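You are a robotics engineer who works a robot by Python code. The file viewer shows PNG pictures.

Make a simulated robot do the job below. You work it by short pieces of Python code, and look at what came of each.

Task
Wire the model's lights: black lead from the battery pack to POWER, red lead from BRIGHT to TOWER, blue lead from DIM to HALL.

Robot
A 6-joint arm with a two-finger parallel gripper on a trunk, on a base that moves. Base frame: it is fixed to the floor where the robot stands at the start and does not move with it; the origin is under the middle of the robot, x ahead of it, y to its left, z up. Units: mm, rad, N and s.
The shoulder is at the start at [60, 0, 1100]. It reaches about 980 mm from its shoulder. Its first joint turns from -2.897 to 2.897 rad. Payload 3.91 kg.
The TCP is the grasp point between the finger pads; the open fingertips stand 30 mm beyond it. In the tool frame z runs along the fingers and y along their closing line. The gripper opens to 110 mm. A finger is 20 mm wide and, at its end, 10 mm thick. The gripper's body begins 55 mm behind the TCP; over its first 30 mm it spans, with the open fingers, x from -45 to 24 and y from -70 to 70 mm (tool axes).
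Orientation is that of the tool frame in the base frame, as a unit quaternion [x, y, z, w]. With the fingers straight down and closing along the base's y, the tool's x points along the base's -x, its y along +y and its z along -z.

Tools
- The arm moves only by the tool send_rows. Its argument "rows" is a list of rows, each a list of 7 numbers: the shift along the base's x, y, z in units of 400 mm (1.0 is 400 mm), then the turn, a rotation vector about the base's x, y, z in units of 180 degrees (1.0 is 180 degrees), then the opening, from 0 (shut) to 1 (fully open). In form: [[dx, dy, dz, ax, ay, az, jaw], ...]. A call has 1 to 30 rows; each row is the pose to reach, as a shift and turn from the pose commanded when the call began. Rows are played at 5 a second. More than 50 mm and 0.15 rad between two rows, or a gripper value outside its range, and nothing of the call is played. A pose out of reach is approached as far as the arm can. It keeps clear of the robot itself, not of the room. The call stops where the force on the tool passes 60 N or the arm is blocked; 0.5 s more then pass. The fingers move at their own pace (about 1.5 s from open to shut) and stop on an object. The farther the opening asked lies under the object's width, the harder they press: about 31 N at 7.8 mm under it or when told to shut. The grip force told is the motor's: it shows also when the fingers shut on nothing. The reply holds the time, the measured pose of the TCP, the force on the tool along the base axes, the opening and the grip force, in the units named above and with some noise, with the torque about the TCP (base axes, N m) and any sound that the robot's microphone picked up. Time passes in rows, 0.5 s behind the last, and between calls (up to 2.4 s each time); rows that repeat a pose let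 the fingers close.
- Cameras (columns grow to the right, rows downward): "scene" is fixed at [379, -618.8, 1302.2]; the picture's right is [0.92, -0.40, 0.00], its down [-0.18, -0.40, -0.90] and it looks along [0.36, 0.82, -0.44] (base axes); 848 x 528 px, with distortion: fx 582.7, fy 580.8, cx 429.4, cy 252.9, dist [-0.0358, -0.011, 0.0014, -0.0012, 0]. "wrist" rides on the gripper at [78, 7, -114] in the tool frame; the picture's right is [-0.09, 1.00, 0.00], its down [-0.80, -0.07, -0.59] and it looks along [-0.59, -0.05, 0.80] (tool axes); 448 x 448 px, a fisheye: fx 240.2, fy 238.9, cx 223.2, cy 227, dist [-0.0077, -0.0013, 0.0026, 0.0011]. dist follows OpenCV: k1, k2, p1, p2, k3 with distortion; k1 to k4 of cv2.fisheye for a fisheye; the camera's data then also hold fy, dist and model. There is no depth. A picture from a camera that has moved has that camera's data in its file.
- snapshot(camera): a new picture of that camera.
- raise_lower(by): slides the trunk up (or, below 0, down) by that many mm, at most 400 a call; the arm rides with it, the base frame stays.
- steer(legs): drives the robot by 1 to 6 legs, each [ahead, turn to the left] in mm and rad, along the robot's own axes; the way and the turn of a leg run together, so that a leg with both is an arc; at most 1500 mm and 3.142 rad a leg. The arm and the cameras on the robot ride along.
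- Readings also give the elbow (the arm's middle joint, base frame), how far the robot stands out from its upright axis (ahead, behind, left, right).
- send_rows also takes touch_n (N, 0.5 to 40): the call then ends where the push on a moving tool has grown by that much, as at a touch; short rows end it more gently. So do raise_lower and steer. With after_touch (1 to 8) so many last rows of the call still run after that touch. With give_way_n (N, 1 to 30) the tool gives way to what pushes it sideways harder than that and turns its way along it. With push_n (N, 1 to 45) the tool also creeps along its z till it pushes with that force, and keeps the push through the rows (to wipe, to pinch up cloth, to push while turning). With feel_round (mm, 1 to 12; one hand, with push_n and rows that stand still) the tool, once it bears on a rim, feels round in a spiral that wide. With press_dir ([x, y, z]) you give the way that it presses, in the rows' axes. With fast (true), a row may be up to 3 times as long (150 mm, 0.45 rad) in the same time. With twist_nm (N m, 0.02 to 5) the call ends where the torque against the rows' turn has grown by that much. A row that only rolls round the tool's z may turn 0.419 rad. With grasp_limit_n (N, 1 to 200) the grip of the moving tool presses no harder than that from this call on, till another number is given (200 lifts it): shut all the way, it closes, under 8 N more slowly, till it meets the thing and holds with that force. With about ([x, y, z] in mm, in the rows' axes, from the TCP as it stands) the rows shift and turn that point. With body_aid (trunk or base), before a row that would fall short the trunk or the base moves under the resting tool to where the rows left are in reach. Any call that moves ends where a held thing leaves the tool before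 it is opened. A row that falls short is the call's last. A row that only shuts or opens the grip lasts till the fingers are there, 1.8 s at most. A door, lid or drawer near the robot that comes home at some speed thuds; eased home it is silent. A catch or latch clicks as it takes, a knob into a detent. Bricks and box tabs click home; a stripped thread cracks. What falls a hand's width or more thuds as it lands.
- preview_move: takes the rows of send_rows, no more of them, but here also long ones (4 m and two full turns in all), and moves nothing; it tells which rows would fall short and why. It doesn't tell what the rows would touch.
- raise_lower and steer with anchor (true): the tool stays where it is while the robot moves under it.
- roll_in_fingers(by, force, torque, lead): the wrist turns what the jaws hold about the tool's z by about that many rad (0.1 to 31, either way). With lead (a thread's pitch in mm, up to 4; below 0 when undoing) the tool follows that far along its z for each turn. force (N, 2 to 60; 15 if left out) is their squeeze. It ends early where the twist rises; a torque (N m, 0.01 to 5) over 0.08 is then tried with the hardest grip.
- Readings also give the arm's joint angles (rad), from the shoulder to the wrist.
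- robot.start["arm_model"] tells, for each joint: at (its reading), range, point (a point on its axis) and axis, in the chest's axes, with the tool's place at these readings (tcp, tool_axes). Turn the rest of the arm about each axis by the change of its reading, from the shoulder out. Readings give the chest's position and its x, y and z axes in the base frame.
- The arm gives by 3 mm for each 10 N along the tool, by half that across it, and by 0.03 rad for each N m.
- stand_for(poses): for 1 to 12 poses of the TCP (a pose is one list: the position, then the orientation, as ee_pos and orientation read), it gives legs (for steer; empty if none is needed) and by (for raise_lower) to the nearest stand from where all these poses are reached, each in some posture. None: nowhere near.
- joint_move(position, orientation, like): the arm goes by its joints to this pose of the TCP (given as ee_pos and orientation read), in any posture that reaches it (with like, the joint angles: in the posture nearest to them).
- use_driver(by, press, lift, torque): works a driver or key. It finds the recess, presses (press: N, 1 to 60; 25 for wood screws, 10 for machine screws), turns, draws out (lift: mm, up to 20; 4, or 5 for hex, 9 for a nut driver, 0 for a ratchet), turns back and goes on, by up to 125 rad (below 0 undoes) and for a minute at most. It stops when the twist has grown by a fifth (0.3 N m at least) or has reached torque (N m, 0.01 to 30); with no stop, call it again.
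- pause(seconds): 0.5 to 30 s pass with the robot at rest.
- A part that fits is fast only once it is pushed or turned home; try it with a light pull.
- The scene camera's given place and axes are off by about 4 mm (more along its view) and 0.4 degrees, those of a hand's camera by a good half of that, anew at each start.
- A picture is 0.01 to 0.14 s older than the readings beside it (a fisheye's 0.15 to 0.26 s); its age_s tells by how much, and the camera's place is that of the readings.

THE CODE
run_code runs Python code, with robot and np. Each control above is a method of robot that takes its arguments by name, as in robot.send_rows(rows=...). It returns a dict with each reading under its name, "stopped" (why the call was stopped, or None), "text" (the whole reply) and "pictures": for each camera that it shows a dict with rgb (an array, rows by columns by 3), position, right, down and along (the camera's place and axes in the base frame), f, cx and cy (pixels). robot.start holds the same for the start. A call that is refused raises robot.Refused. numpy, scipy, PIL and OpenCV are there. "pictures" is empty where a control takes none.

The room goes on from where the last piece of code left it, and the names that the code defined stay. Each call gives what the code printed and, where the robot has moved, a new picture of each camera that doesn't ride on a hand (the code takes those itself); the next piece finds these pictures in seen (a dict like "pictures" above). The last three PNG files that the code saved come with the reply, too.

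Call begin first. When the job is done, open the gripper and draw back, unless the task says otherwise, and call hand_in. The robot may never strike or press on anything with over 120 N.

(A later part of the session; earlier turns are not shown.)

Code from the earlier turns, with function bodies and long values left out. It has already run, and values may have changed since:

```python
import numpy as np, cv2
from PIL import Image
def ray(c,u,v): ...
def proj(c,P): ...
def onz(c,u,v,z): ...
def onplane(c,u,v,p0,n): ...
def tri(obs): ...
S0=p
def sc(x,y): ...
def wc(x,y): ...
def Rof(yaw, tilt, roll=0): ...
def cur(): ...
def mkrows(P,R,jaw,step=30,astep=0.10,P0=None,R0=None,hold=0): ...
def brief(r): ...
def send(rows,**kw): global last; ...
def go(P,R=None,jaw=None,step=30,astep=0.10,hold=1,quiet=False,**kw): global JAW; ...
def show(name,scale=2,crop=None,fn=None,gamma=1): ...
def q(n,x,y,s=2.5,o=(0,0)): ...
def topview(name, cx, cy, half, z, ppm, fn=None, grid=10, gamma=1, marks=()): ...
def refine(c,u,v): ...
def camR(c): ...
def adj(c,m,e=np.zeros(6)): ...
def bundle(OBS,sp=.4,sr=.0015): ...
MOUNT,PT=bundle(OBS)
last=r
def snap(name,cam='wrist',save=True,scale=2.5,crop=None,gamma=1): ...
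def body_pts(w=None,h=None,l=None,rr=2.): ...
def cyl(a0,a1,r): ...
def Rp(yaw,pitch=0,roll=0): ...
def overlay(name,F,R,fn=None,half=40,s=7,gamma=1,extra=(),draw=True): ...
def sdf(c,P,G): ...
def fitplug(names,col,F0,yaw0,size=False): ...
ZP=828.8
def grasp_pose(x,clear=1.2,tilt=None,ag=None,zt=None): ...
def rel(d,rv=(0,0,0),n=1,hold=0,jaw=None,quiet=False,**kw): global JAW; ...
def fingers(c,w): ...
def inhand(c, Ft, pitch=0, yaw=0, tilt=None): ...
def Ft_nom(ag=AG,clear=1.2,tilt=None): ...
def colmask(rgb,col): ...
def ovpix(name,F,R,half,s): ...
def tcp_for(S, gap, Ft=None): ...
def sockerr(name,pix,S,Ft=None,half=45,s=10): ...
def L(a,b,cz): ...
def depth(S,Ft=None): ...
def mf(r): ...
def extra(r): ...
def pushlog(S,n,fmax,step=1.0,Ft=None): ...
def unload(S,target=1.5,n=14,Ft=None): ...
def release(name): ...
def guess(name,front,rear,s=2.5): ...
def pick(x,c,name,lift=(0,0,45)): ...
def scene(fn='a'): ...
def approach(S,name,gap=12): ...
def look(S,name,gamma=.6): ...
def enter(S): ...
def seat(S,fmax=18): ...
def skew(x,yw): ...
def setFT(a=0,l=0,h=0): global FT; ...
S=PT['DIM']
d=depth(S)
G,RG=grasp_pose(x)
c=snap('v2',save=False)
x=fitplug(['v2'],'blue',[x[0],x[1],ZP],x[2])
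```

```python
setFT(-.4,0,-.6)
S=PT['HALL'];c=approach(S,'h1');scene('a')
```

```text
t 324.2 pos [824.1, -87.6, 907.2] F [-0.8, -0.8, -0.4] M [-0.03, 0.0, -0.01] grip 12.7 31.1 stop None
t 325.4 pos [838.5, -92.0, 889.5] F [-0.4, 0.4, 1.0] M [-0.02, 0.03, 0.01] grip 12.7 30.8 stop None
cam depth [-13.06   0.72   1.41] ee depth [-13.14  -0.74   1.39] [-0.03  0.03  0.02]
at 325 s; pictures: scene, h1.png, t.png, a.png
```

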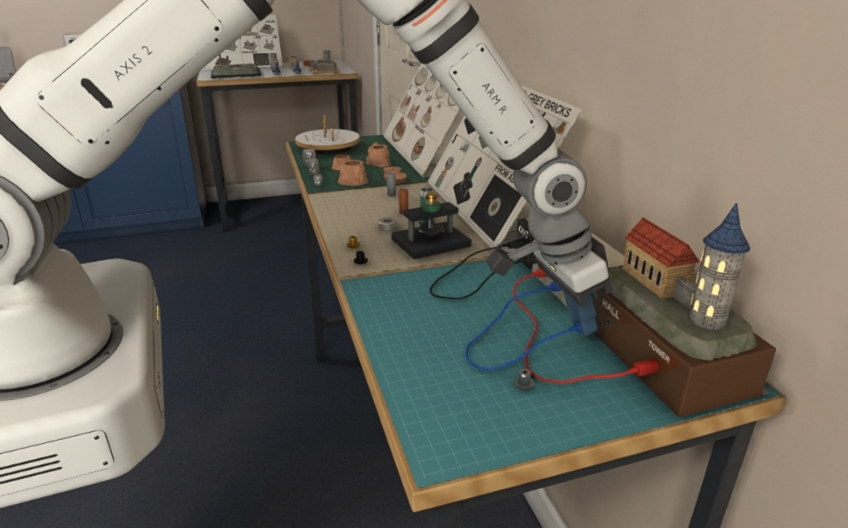

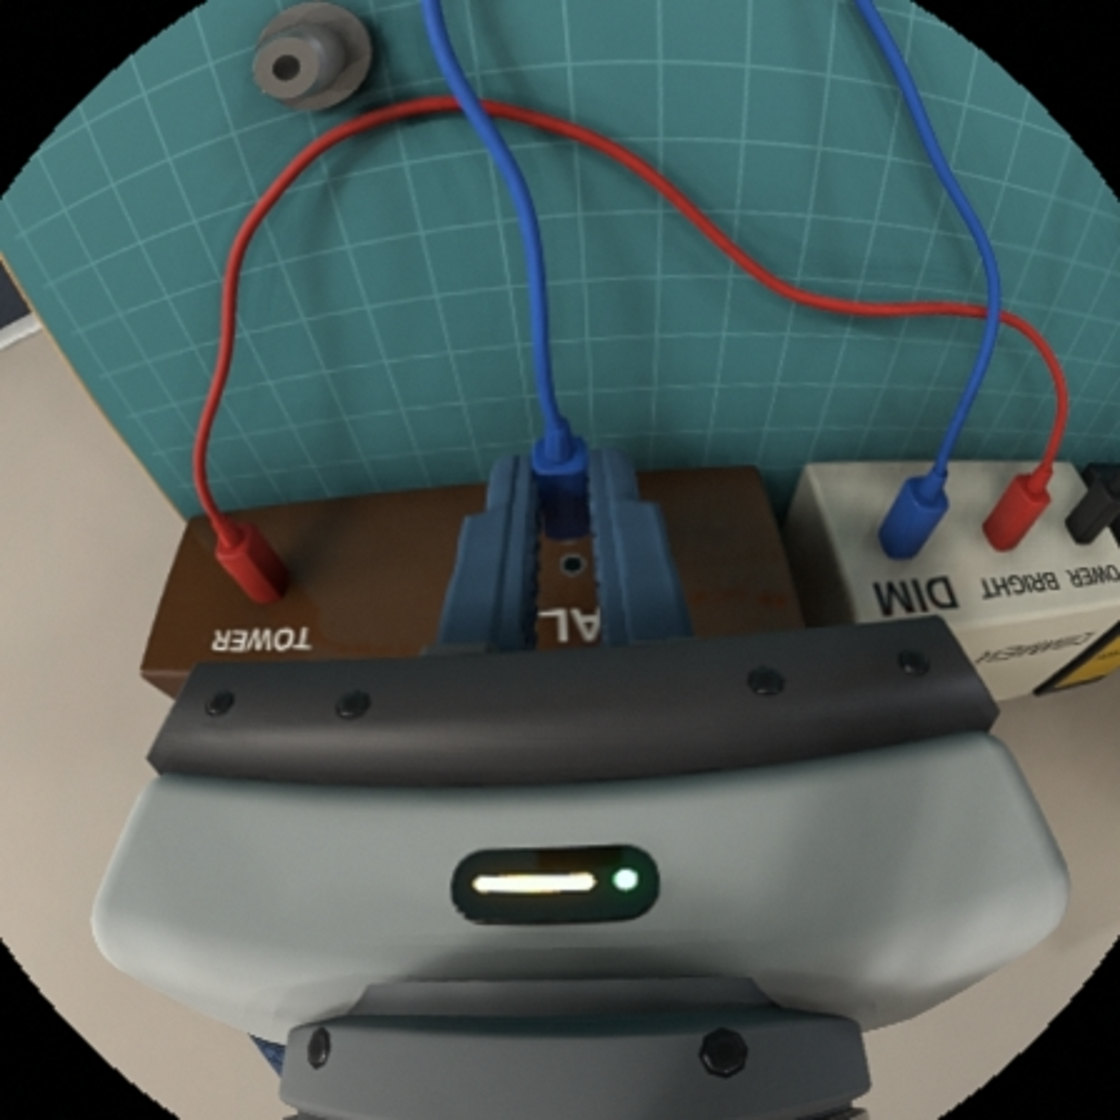

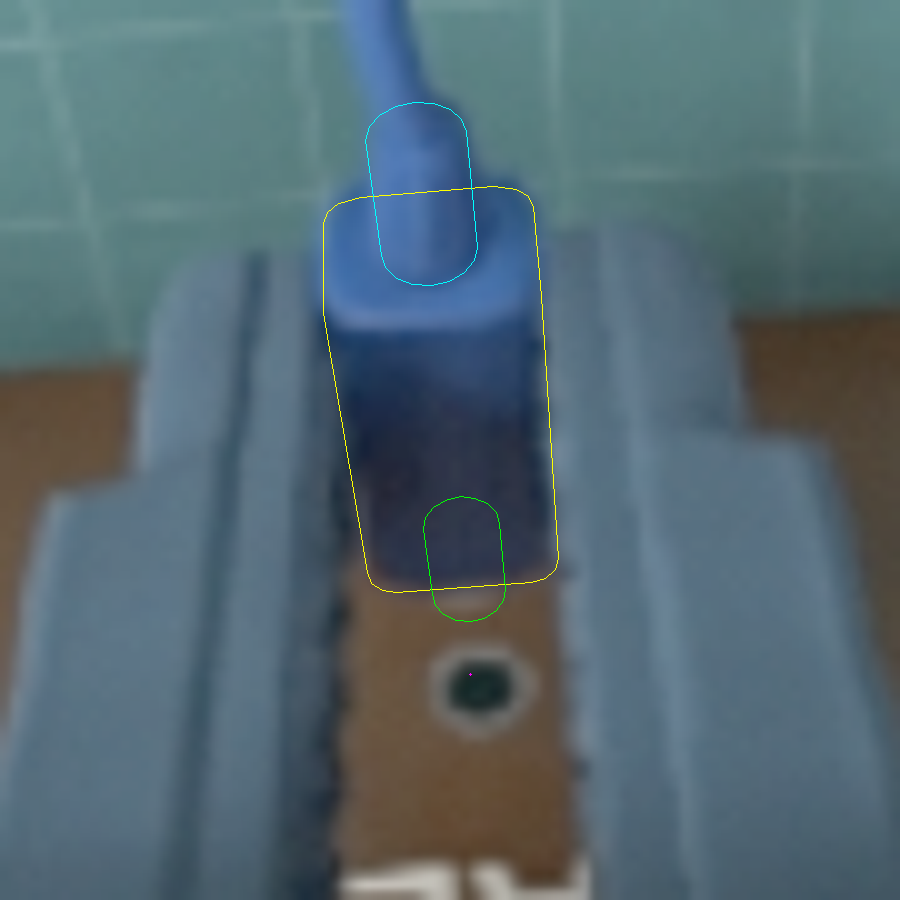

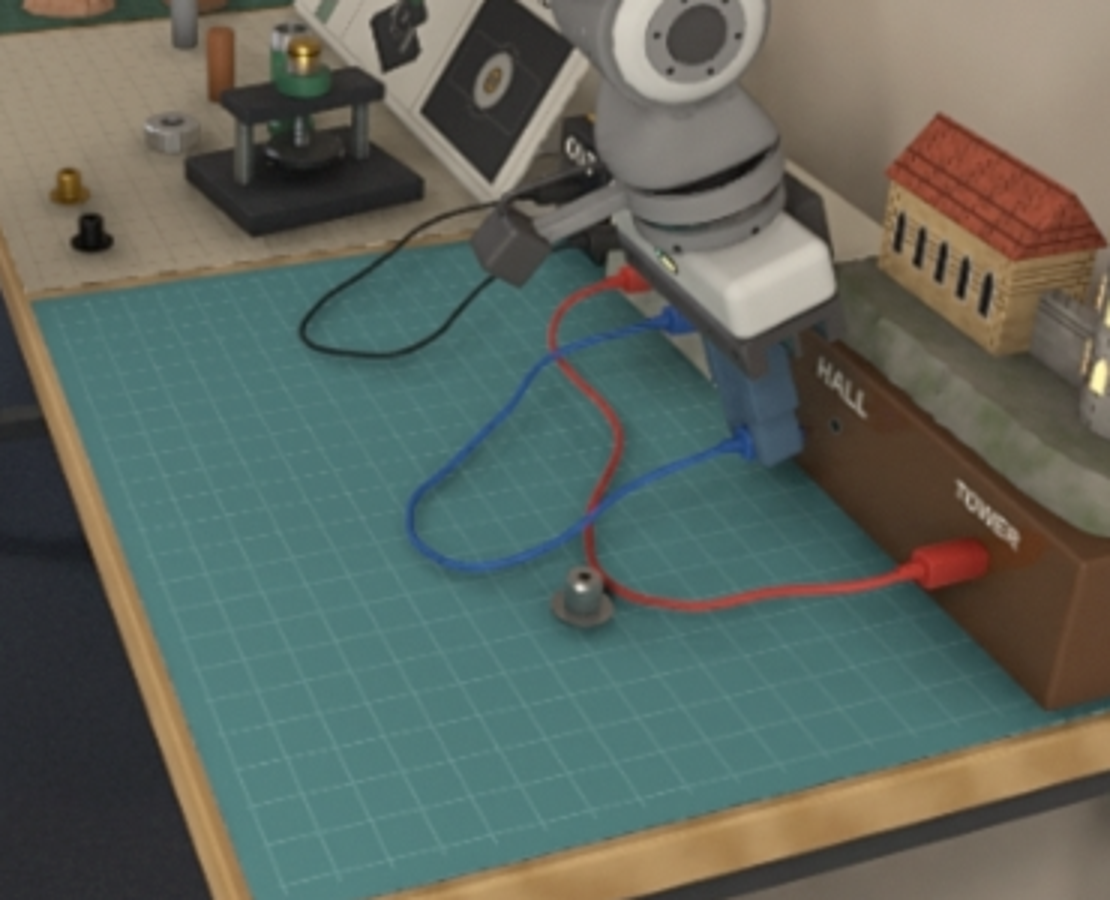

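```python
e=sockerr('h1',(481,687),S)
rel(L(e[0]-5.5,e[1],e[2]+.3),n=4,hold=2)
c=look(S,'h2');Image.open('t.png').save('t0.png')
d=enter(S)
if d[0]>2.5: print(seat(S))
c=look(S,'h3')
```

```text
socket - tip (ahead,left,up) [13.06  0.11 -0.09] socket seen [884.82 -95.82 862.18]
t 326.7 pos [846.2, -93.5, 889.9] F [-0.1, 0.0, -0.3] M [0.02, -0.02, 0.01] grip 12.7 31.8 stop None
cam depth [-5.66 -0.31  2.15] ee depth [-5.33 -1.47  1.79] [ 0.02  0.05 -0.  ]
t 331.1 pos [854.5, -93.8, 890.3] F [-1.1, 0.6, -0.7] M [-0.01, 0.04, -0.04] grip 12.7 31.6 stop stopped in row 19: the force on the tool changed by as much as was asked; the commanded pose now lies on the row's line, as far along as the tool got
touch at [ 2.96 -0.94  2.19] ["stopped in row 19: the force on the tool changed by as much as was asked; the commanded pose now lies on the row's line, as far along as the tool got"]
0 depth [ 3.   -0.92  2.24] F [-4.11  1.23 -1.15] M [0.04, 0.15, 0.07] []
1 depth [ 3.01 -0.43  1.39] F [-5.49  1.71  1.1 ] M [0.06, 0.09, 0.06] []
2 depth [ 5.08 -0.71  1.23] F [-8.03  0.77  0.21] M [0.03, 0.22, 0.02] []
3 depth [ 5.4  -0.48  1.88] F [-10.8    0.98   1.61] M [0.03, 0.25, 0.03] []
4 depth [ 5.81 -0.54  1.88] F [-11.97   1.26   2.03] M [0.07, 0.24, 0.04] []
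5 depth [ 9.5  -0.74  0.33] F [-9.01 -0.07  1.19] M [0.04, 0.2, 0.02] ['heard: snap']
6 depth [ 9.2  -0.26  1.19] F [-9.49  1.07  1.71] M [0.08, 0.24, 0.06] []
7 depth [ 9.3  -0.25  1.19] F [-11.57   1.16   1.79] M [0.08, 0.27, 0.08] []
8 depth [ 9.34 -0.18  1.33] F [-17.55   0.68   1.76] M [0.09, 0.35, 0.05] []
True
cam depth [ 9.47 -0.06  1.88] ee depth [ 9.34 -0.18  1.33] [ 0.1   0.95 -0.  ]
at 339 s; pictures: scene, t0.png, h3.png, t.png
```

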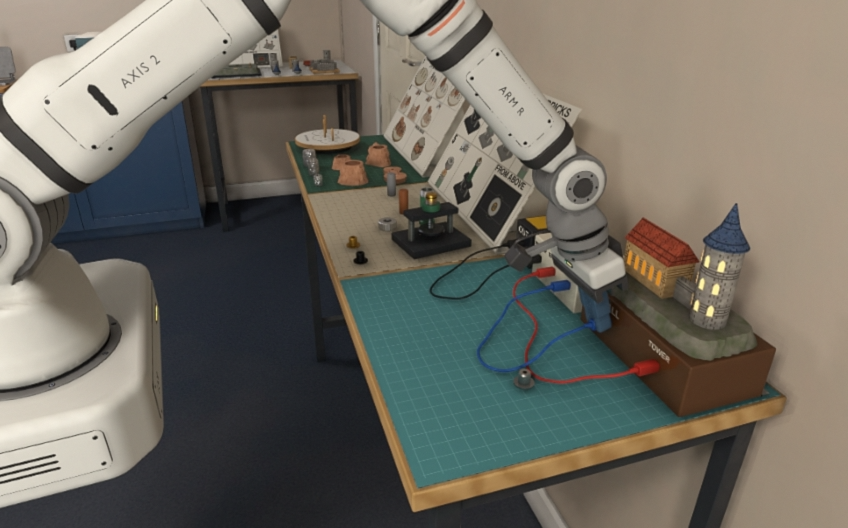

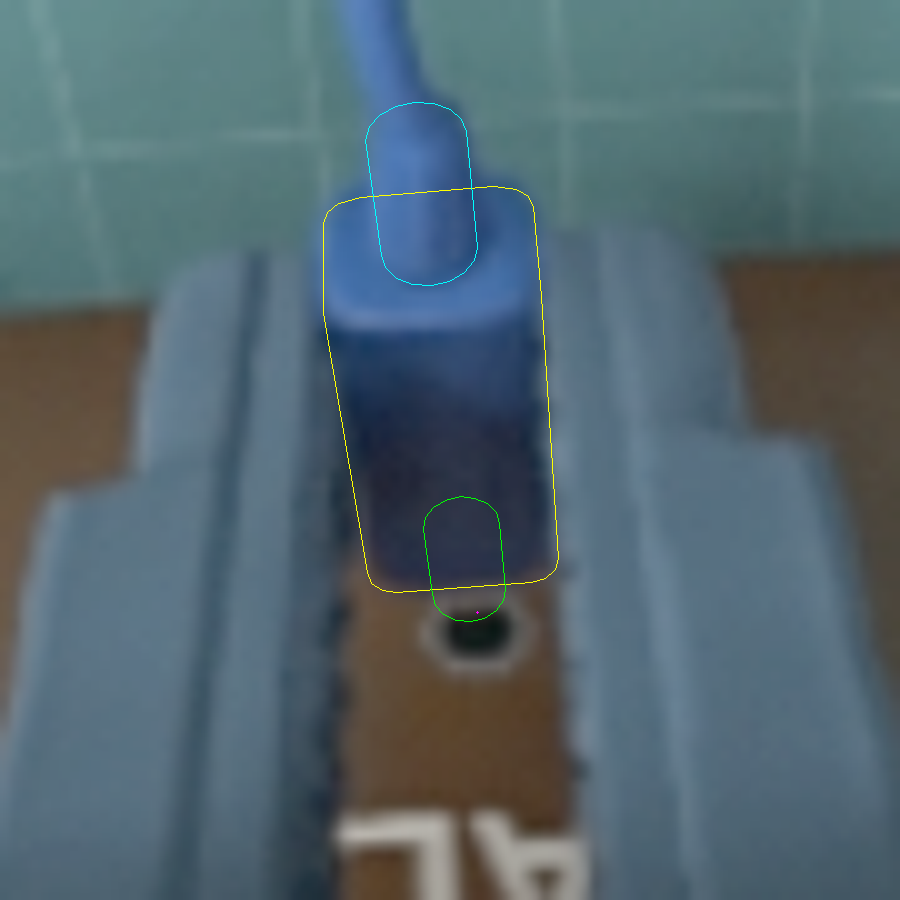

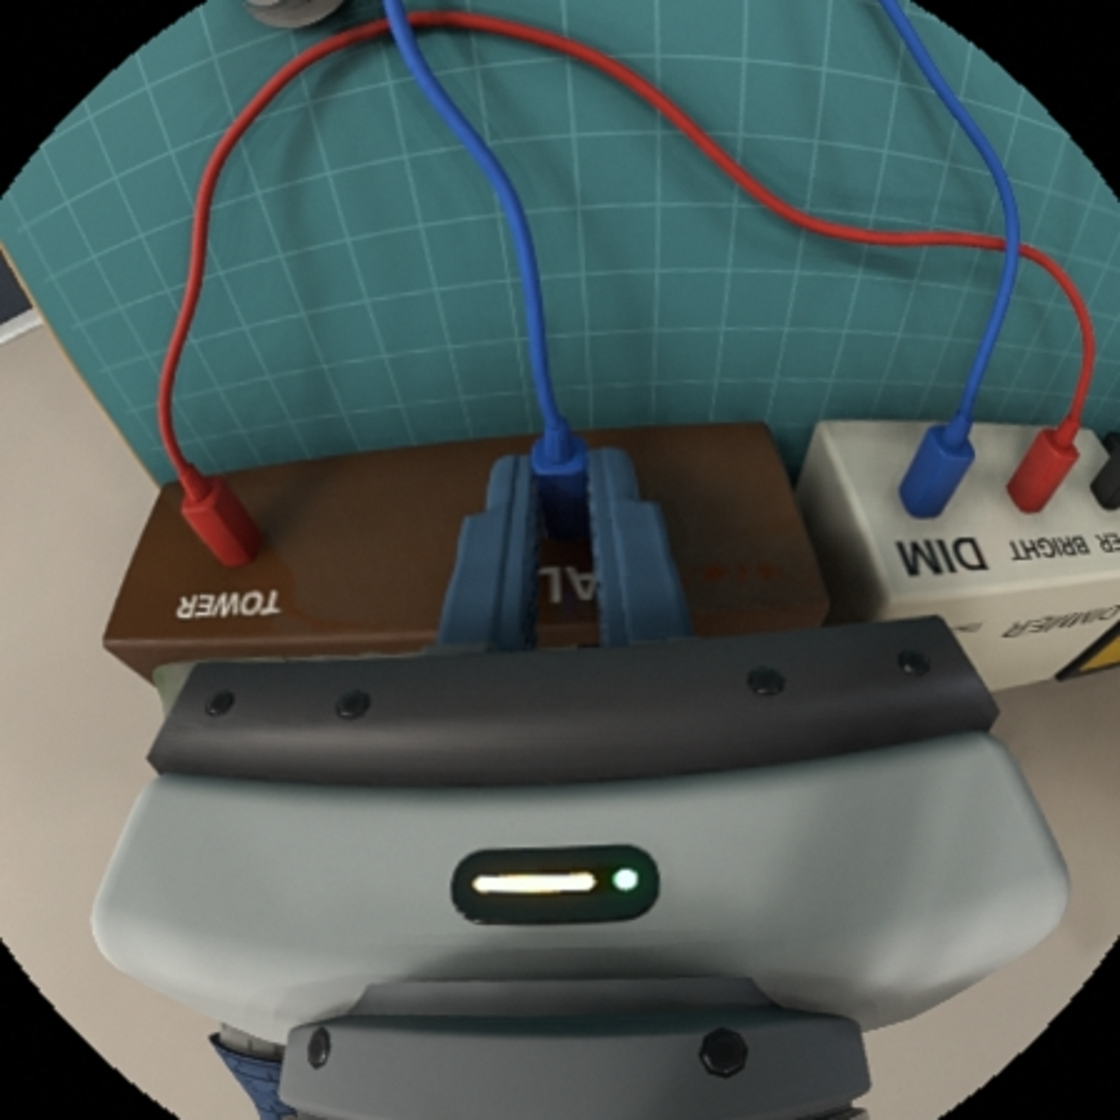

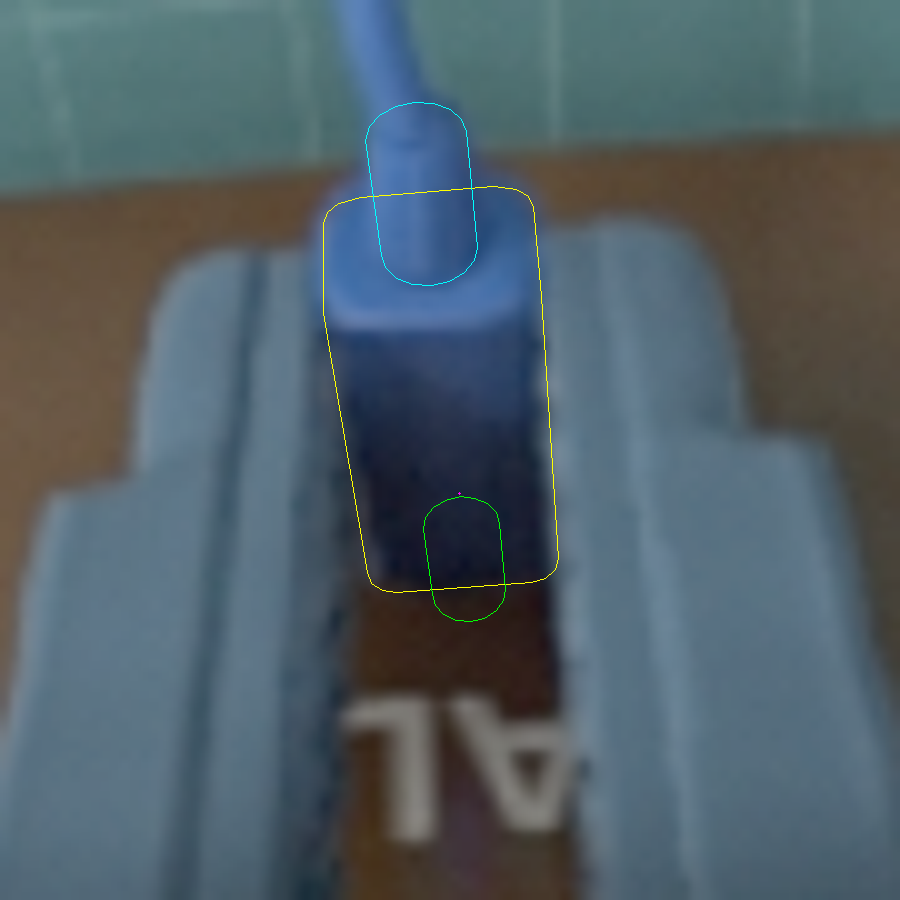

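```python
unload(S)
release('c')
go([820,-60,990],Rof(-5.7,15))
go([830,20,1010],Rof(-5.7,5),jaw=1,hold=5);snap('f1',gamma=.8)
go([600,60,1140],Rof(0,0))
last=robot.pause(seconds=3);brief(last);print(extra(last))
c=snap('f2',cam='scene',scale=3.2,crop=(330,180,800,500))
a=S0['rgb'].astype(float);b=c['rgb'].astype(float);b*=a[200:].mean()/b[200:].mean()
df=np.abs(cv2.GaussianBlur(a,(0,0),.8)-cv2.GaussianBlur(b,(0,0),.8)).max(2)
Image.fromarray(np.clip(df*4,0,255).astype(np.uint8)).crop((270,30,800,520)).resize((1060,980)).save('df.png')
```

```text
0 depth [ 9.29 -0.21  1.29] F [-13.66  -0.89   1.38] M [0.02, 0.23, 0.0] []
1 depth [ 9.34 -0.09  1.23] F [-7.67  0.14 -0.25] M [0.01, 0.2, 0.01] []
2 depth [ 9.26 -0.16  1.14] F [-5.53 -0.84  0.8 ] M [-0.02, 0.11, -0.02] []
3 depth [ 9.36 -0.06  1.24] F [-3.83 -1.22  0.98] M [0.02, 0.03, -0.07] []
4 depth [ 9.31 -0.17  1.19] F [-2.09 -1.88  0.55] M [-0.04, 0.03, -0.05] []
5 depth [ 9.27 -0.18  1.15] F [ 1.28 -0.96  0.26] M [-0.04, -0.07, 0.03] []
6 depth [ 9.27 -0.18  1.15] F [ 5.   -1.69 -0.76] M [-0.04, -0.09, -0.03] []
t 347.6 pos [861.6, -94.1, 890.0] F [-0.1, -0.7, 1.3] M [-0.03, 0.04, 0.0] grip 29.7 0.1 stop None
[]
t 349.4 pos [847.5, -93.1, 928.7] F [0.3, 0.3, -0.5] M [0.03, -0.02, 0.04] grip 29.7 0.0 stop None
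[]
t 350.7 pos [822.6, -59.5, 993.0] F [0.2, 0.1, -0.8] M [0.02, 0.0, 0.01] grip 29.7 0.0 stop None
t 352.3 pos [831.2, 19.7, 1007.7] F [0.1, -0.8, -0.4] M [0.05, 0.02, -0.02] grip 109.7 0.1 stop None
t 354.7 pos [596.9, 59.5, 1137.6] F [0.2, -0.1, -0.9] M [-0.02, -0.01, -0.02] grip 109.7 0.0 stop None
t 357.7 pos [596.7, 59.4, 1137.9] F [-0.5, -0.3, -0.1] M [0.01, 0.02, 0.02] grip 109.7 0.1 stop None
[]
at 358 s; pictures: scene, f1.png, f2.png, df.png
```

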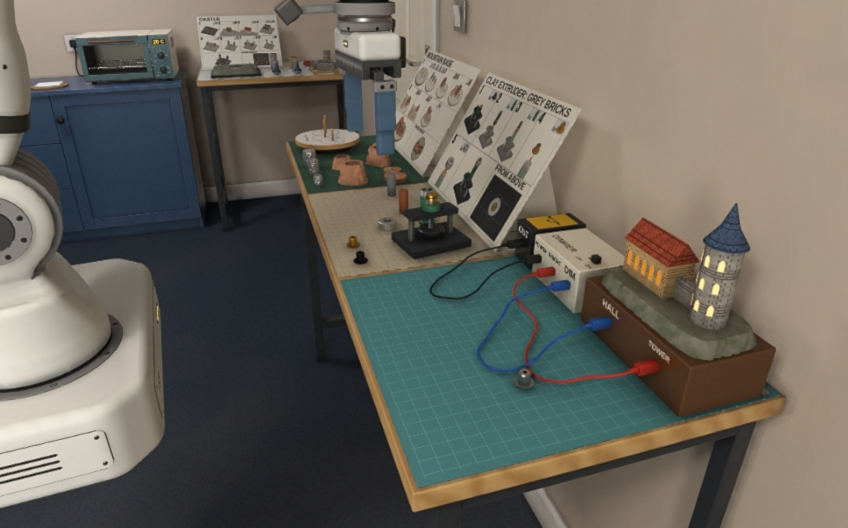

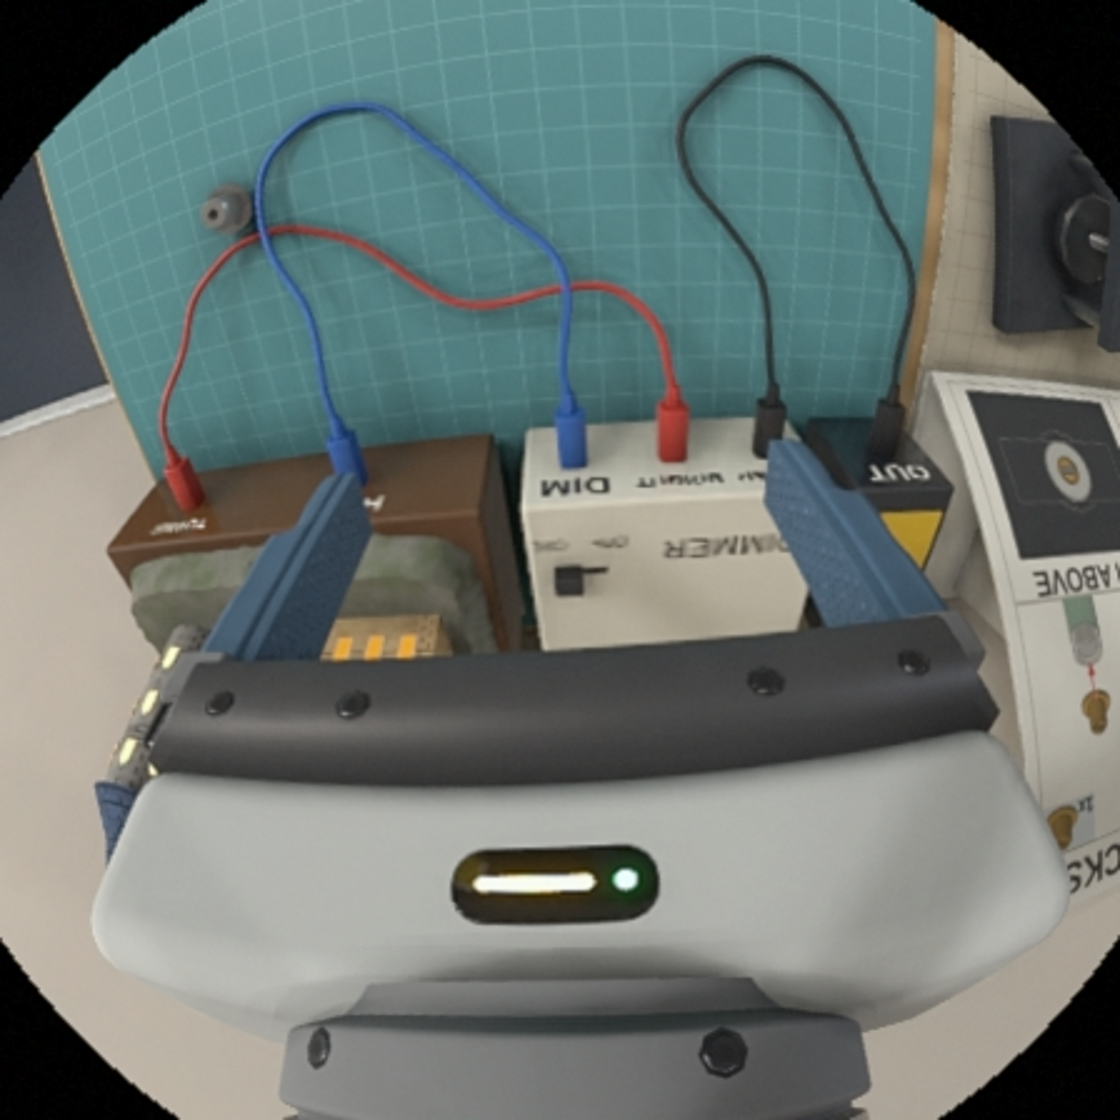

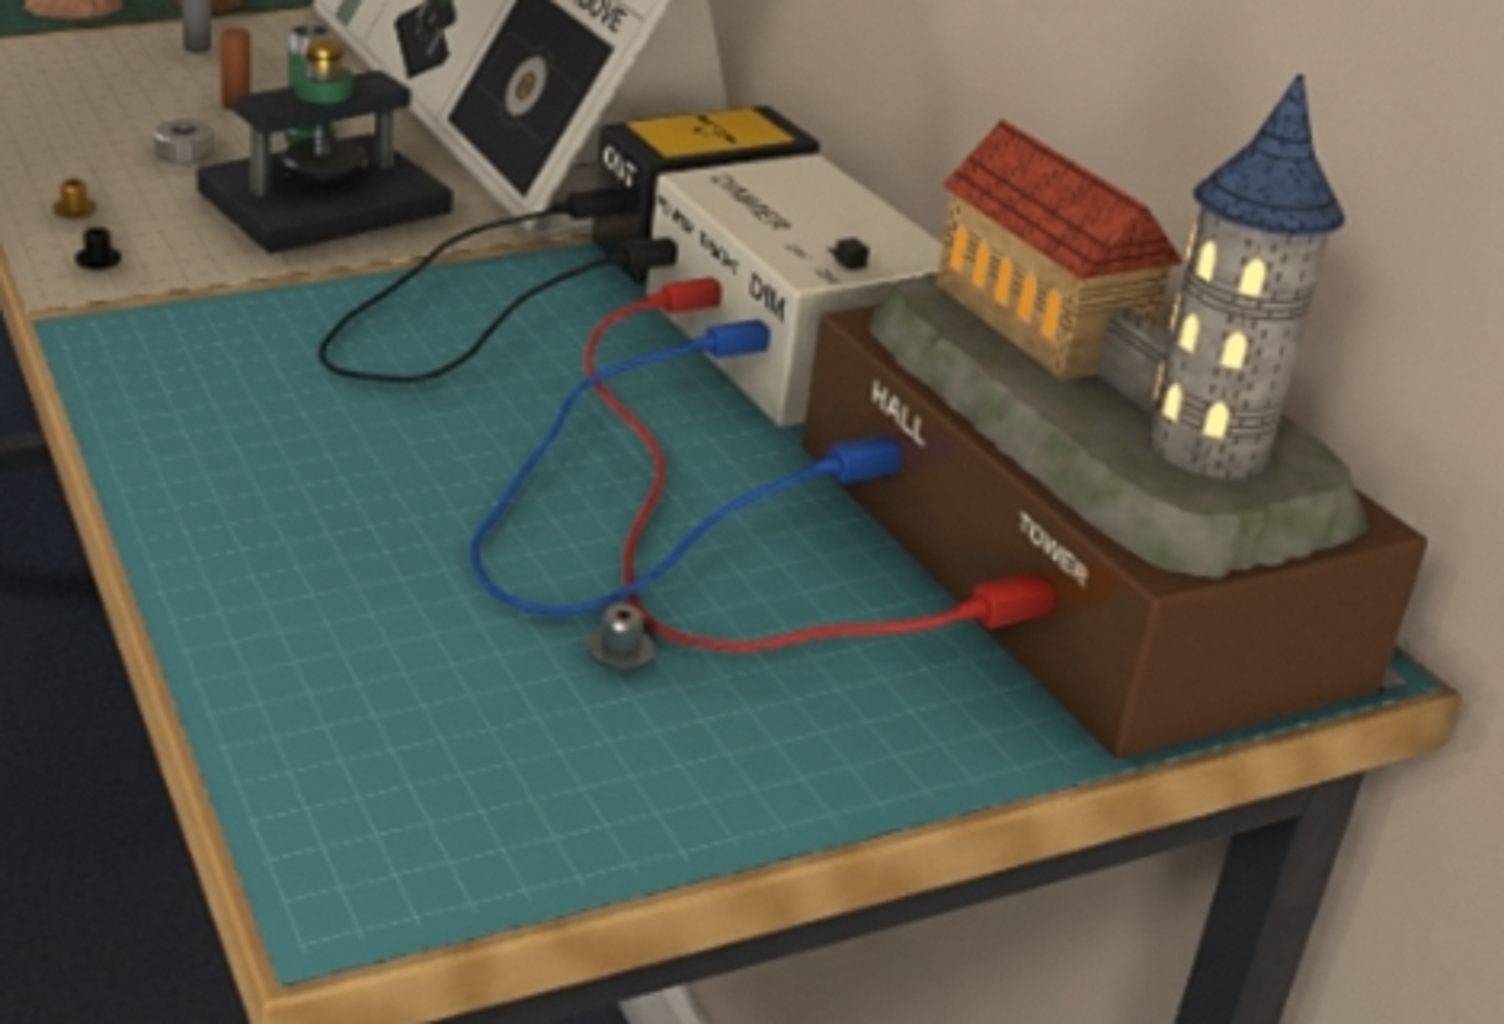

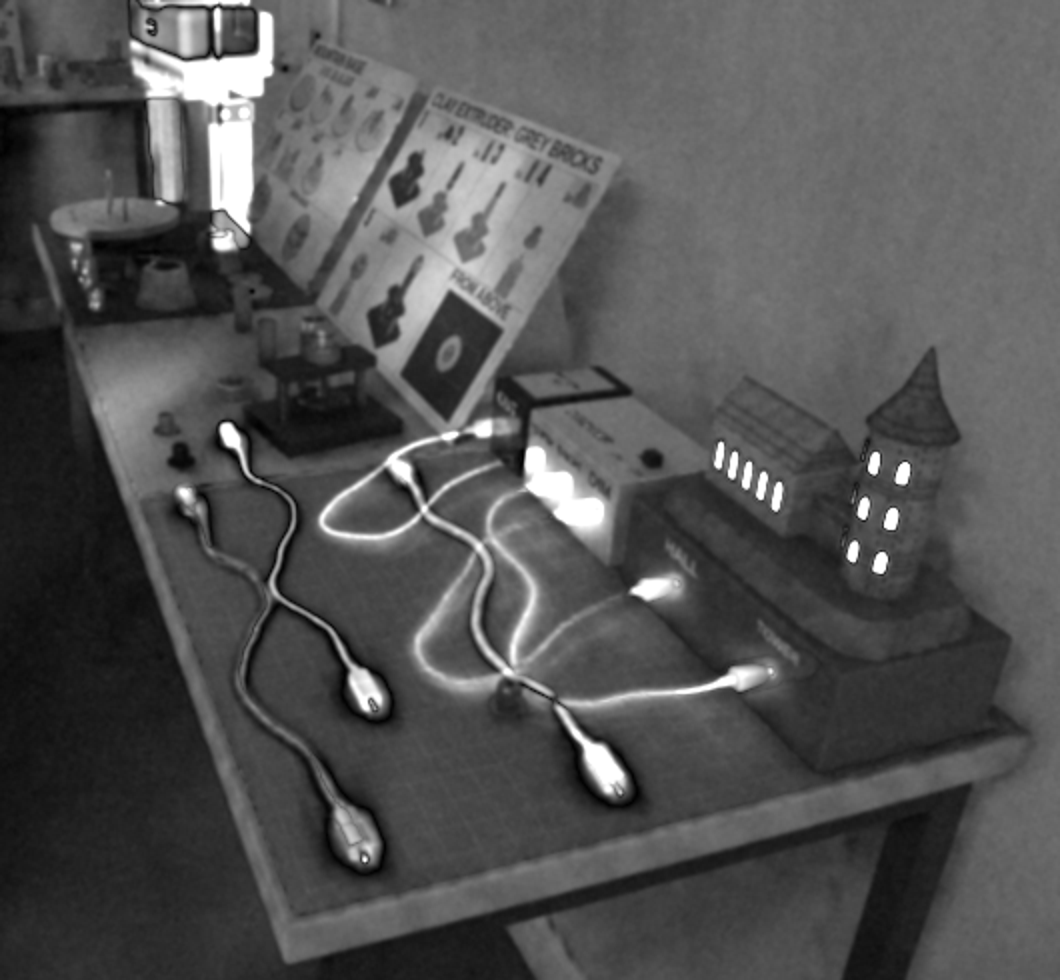

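Request:
hand_in()

```text
Handed in.
```

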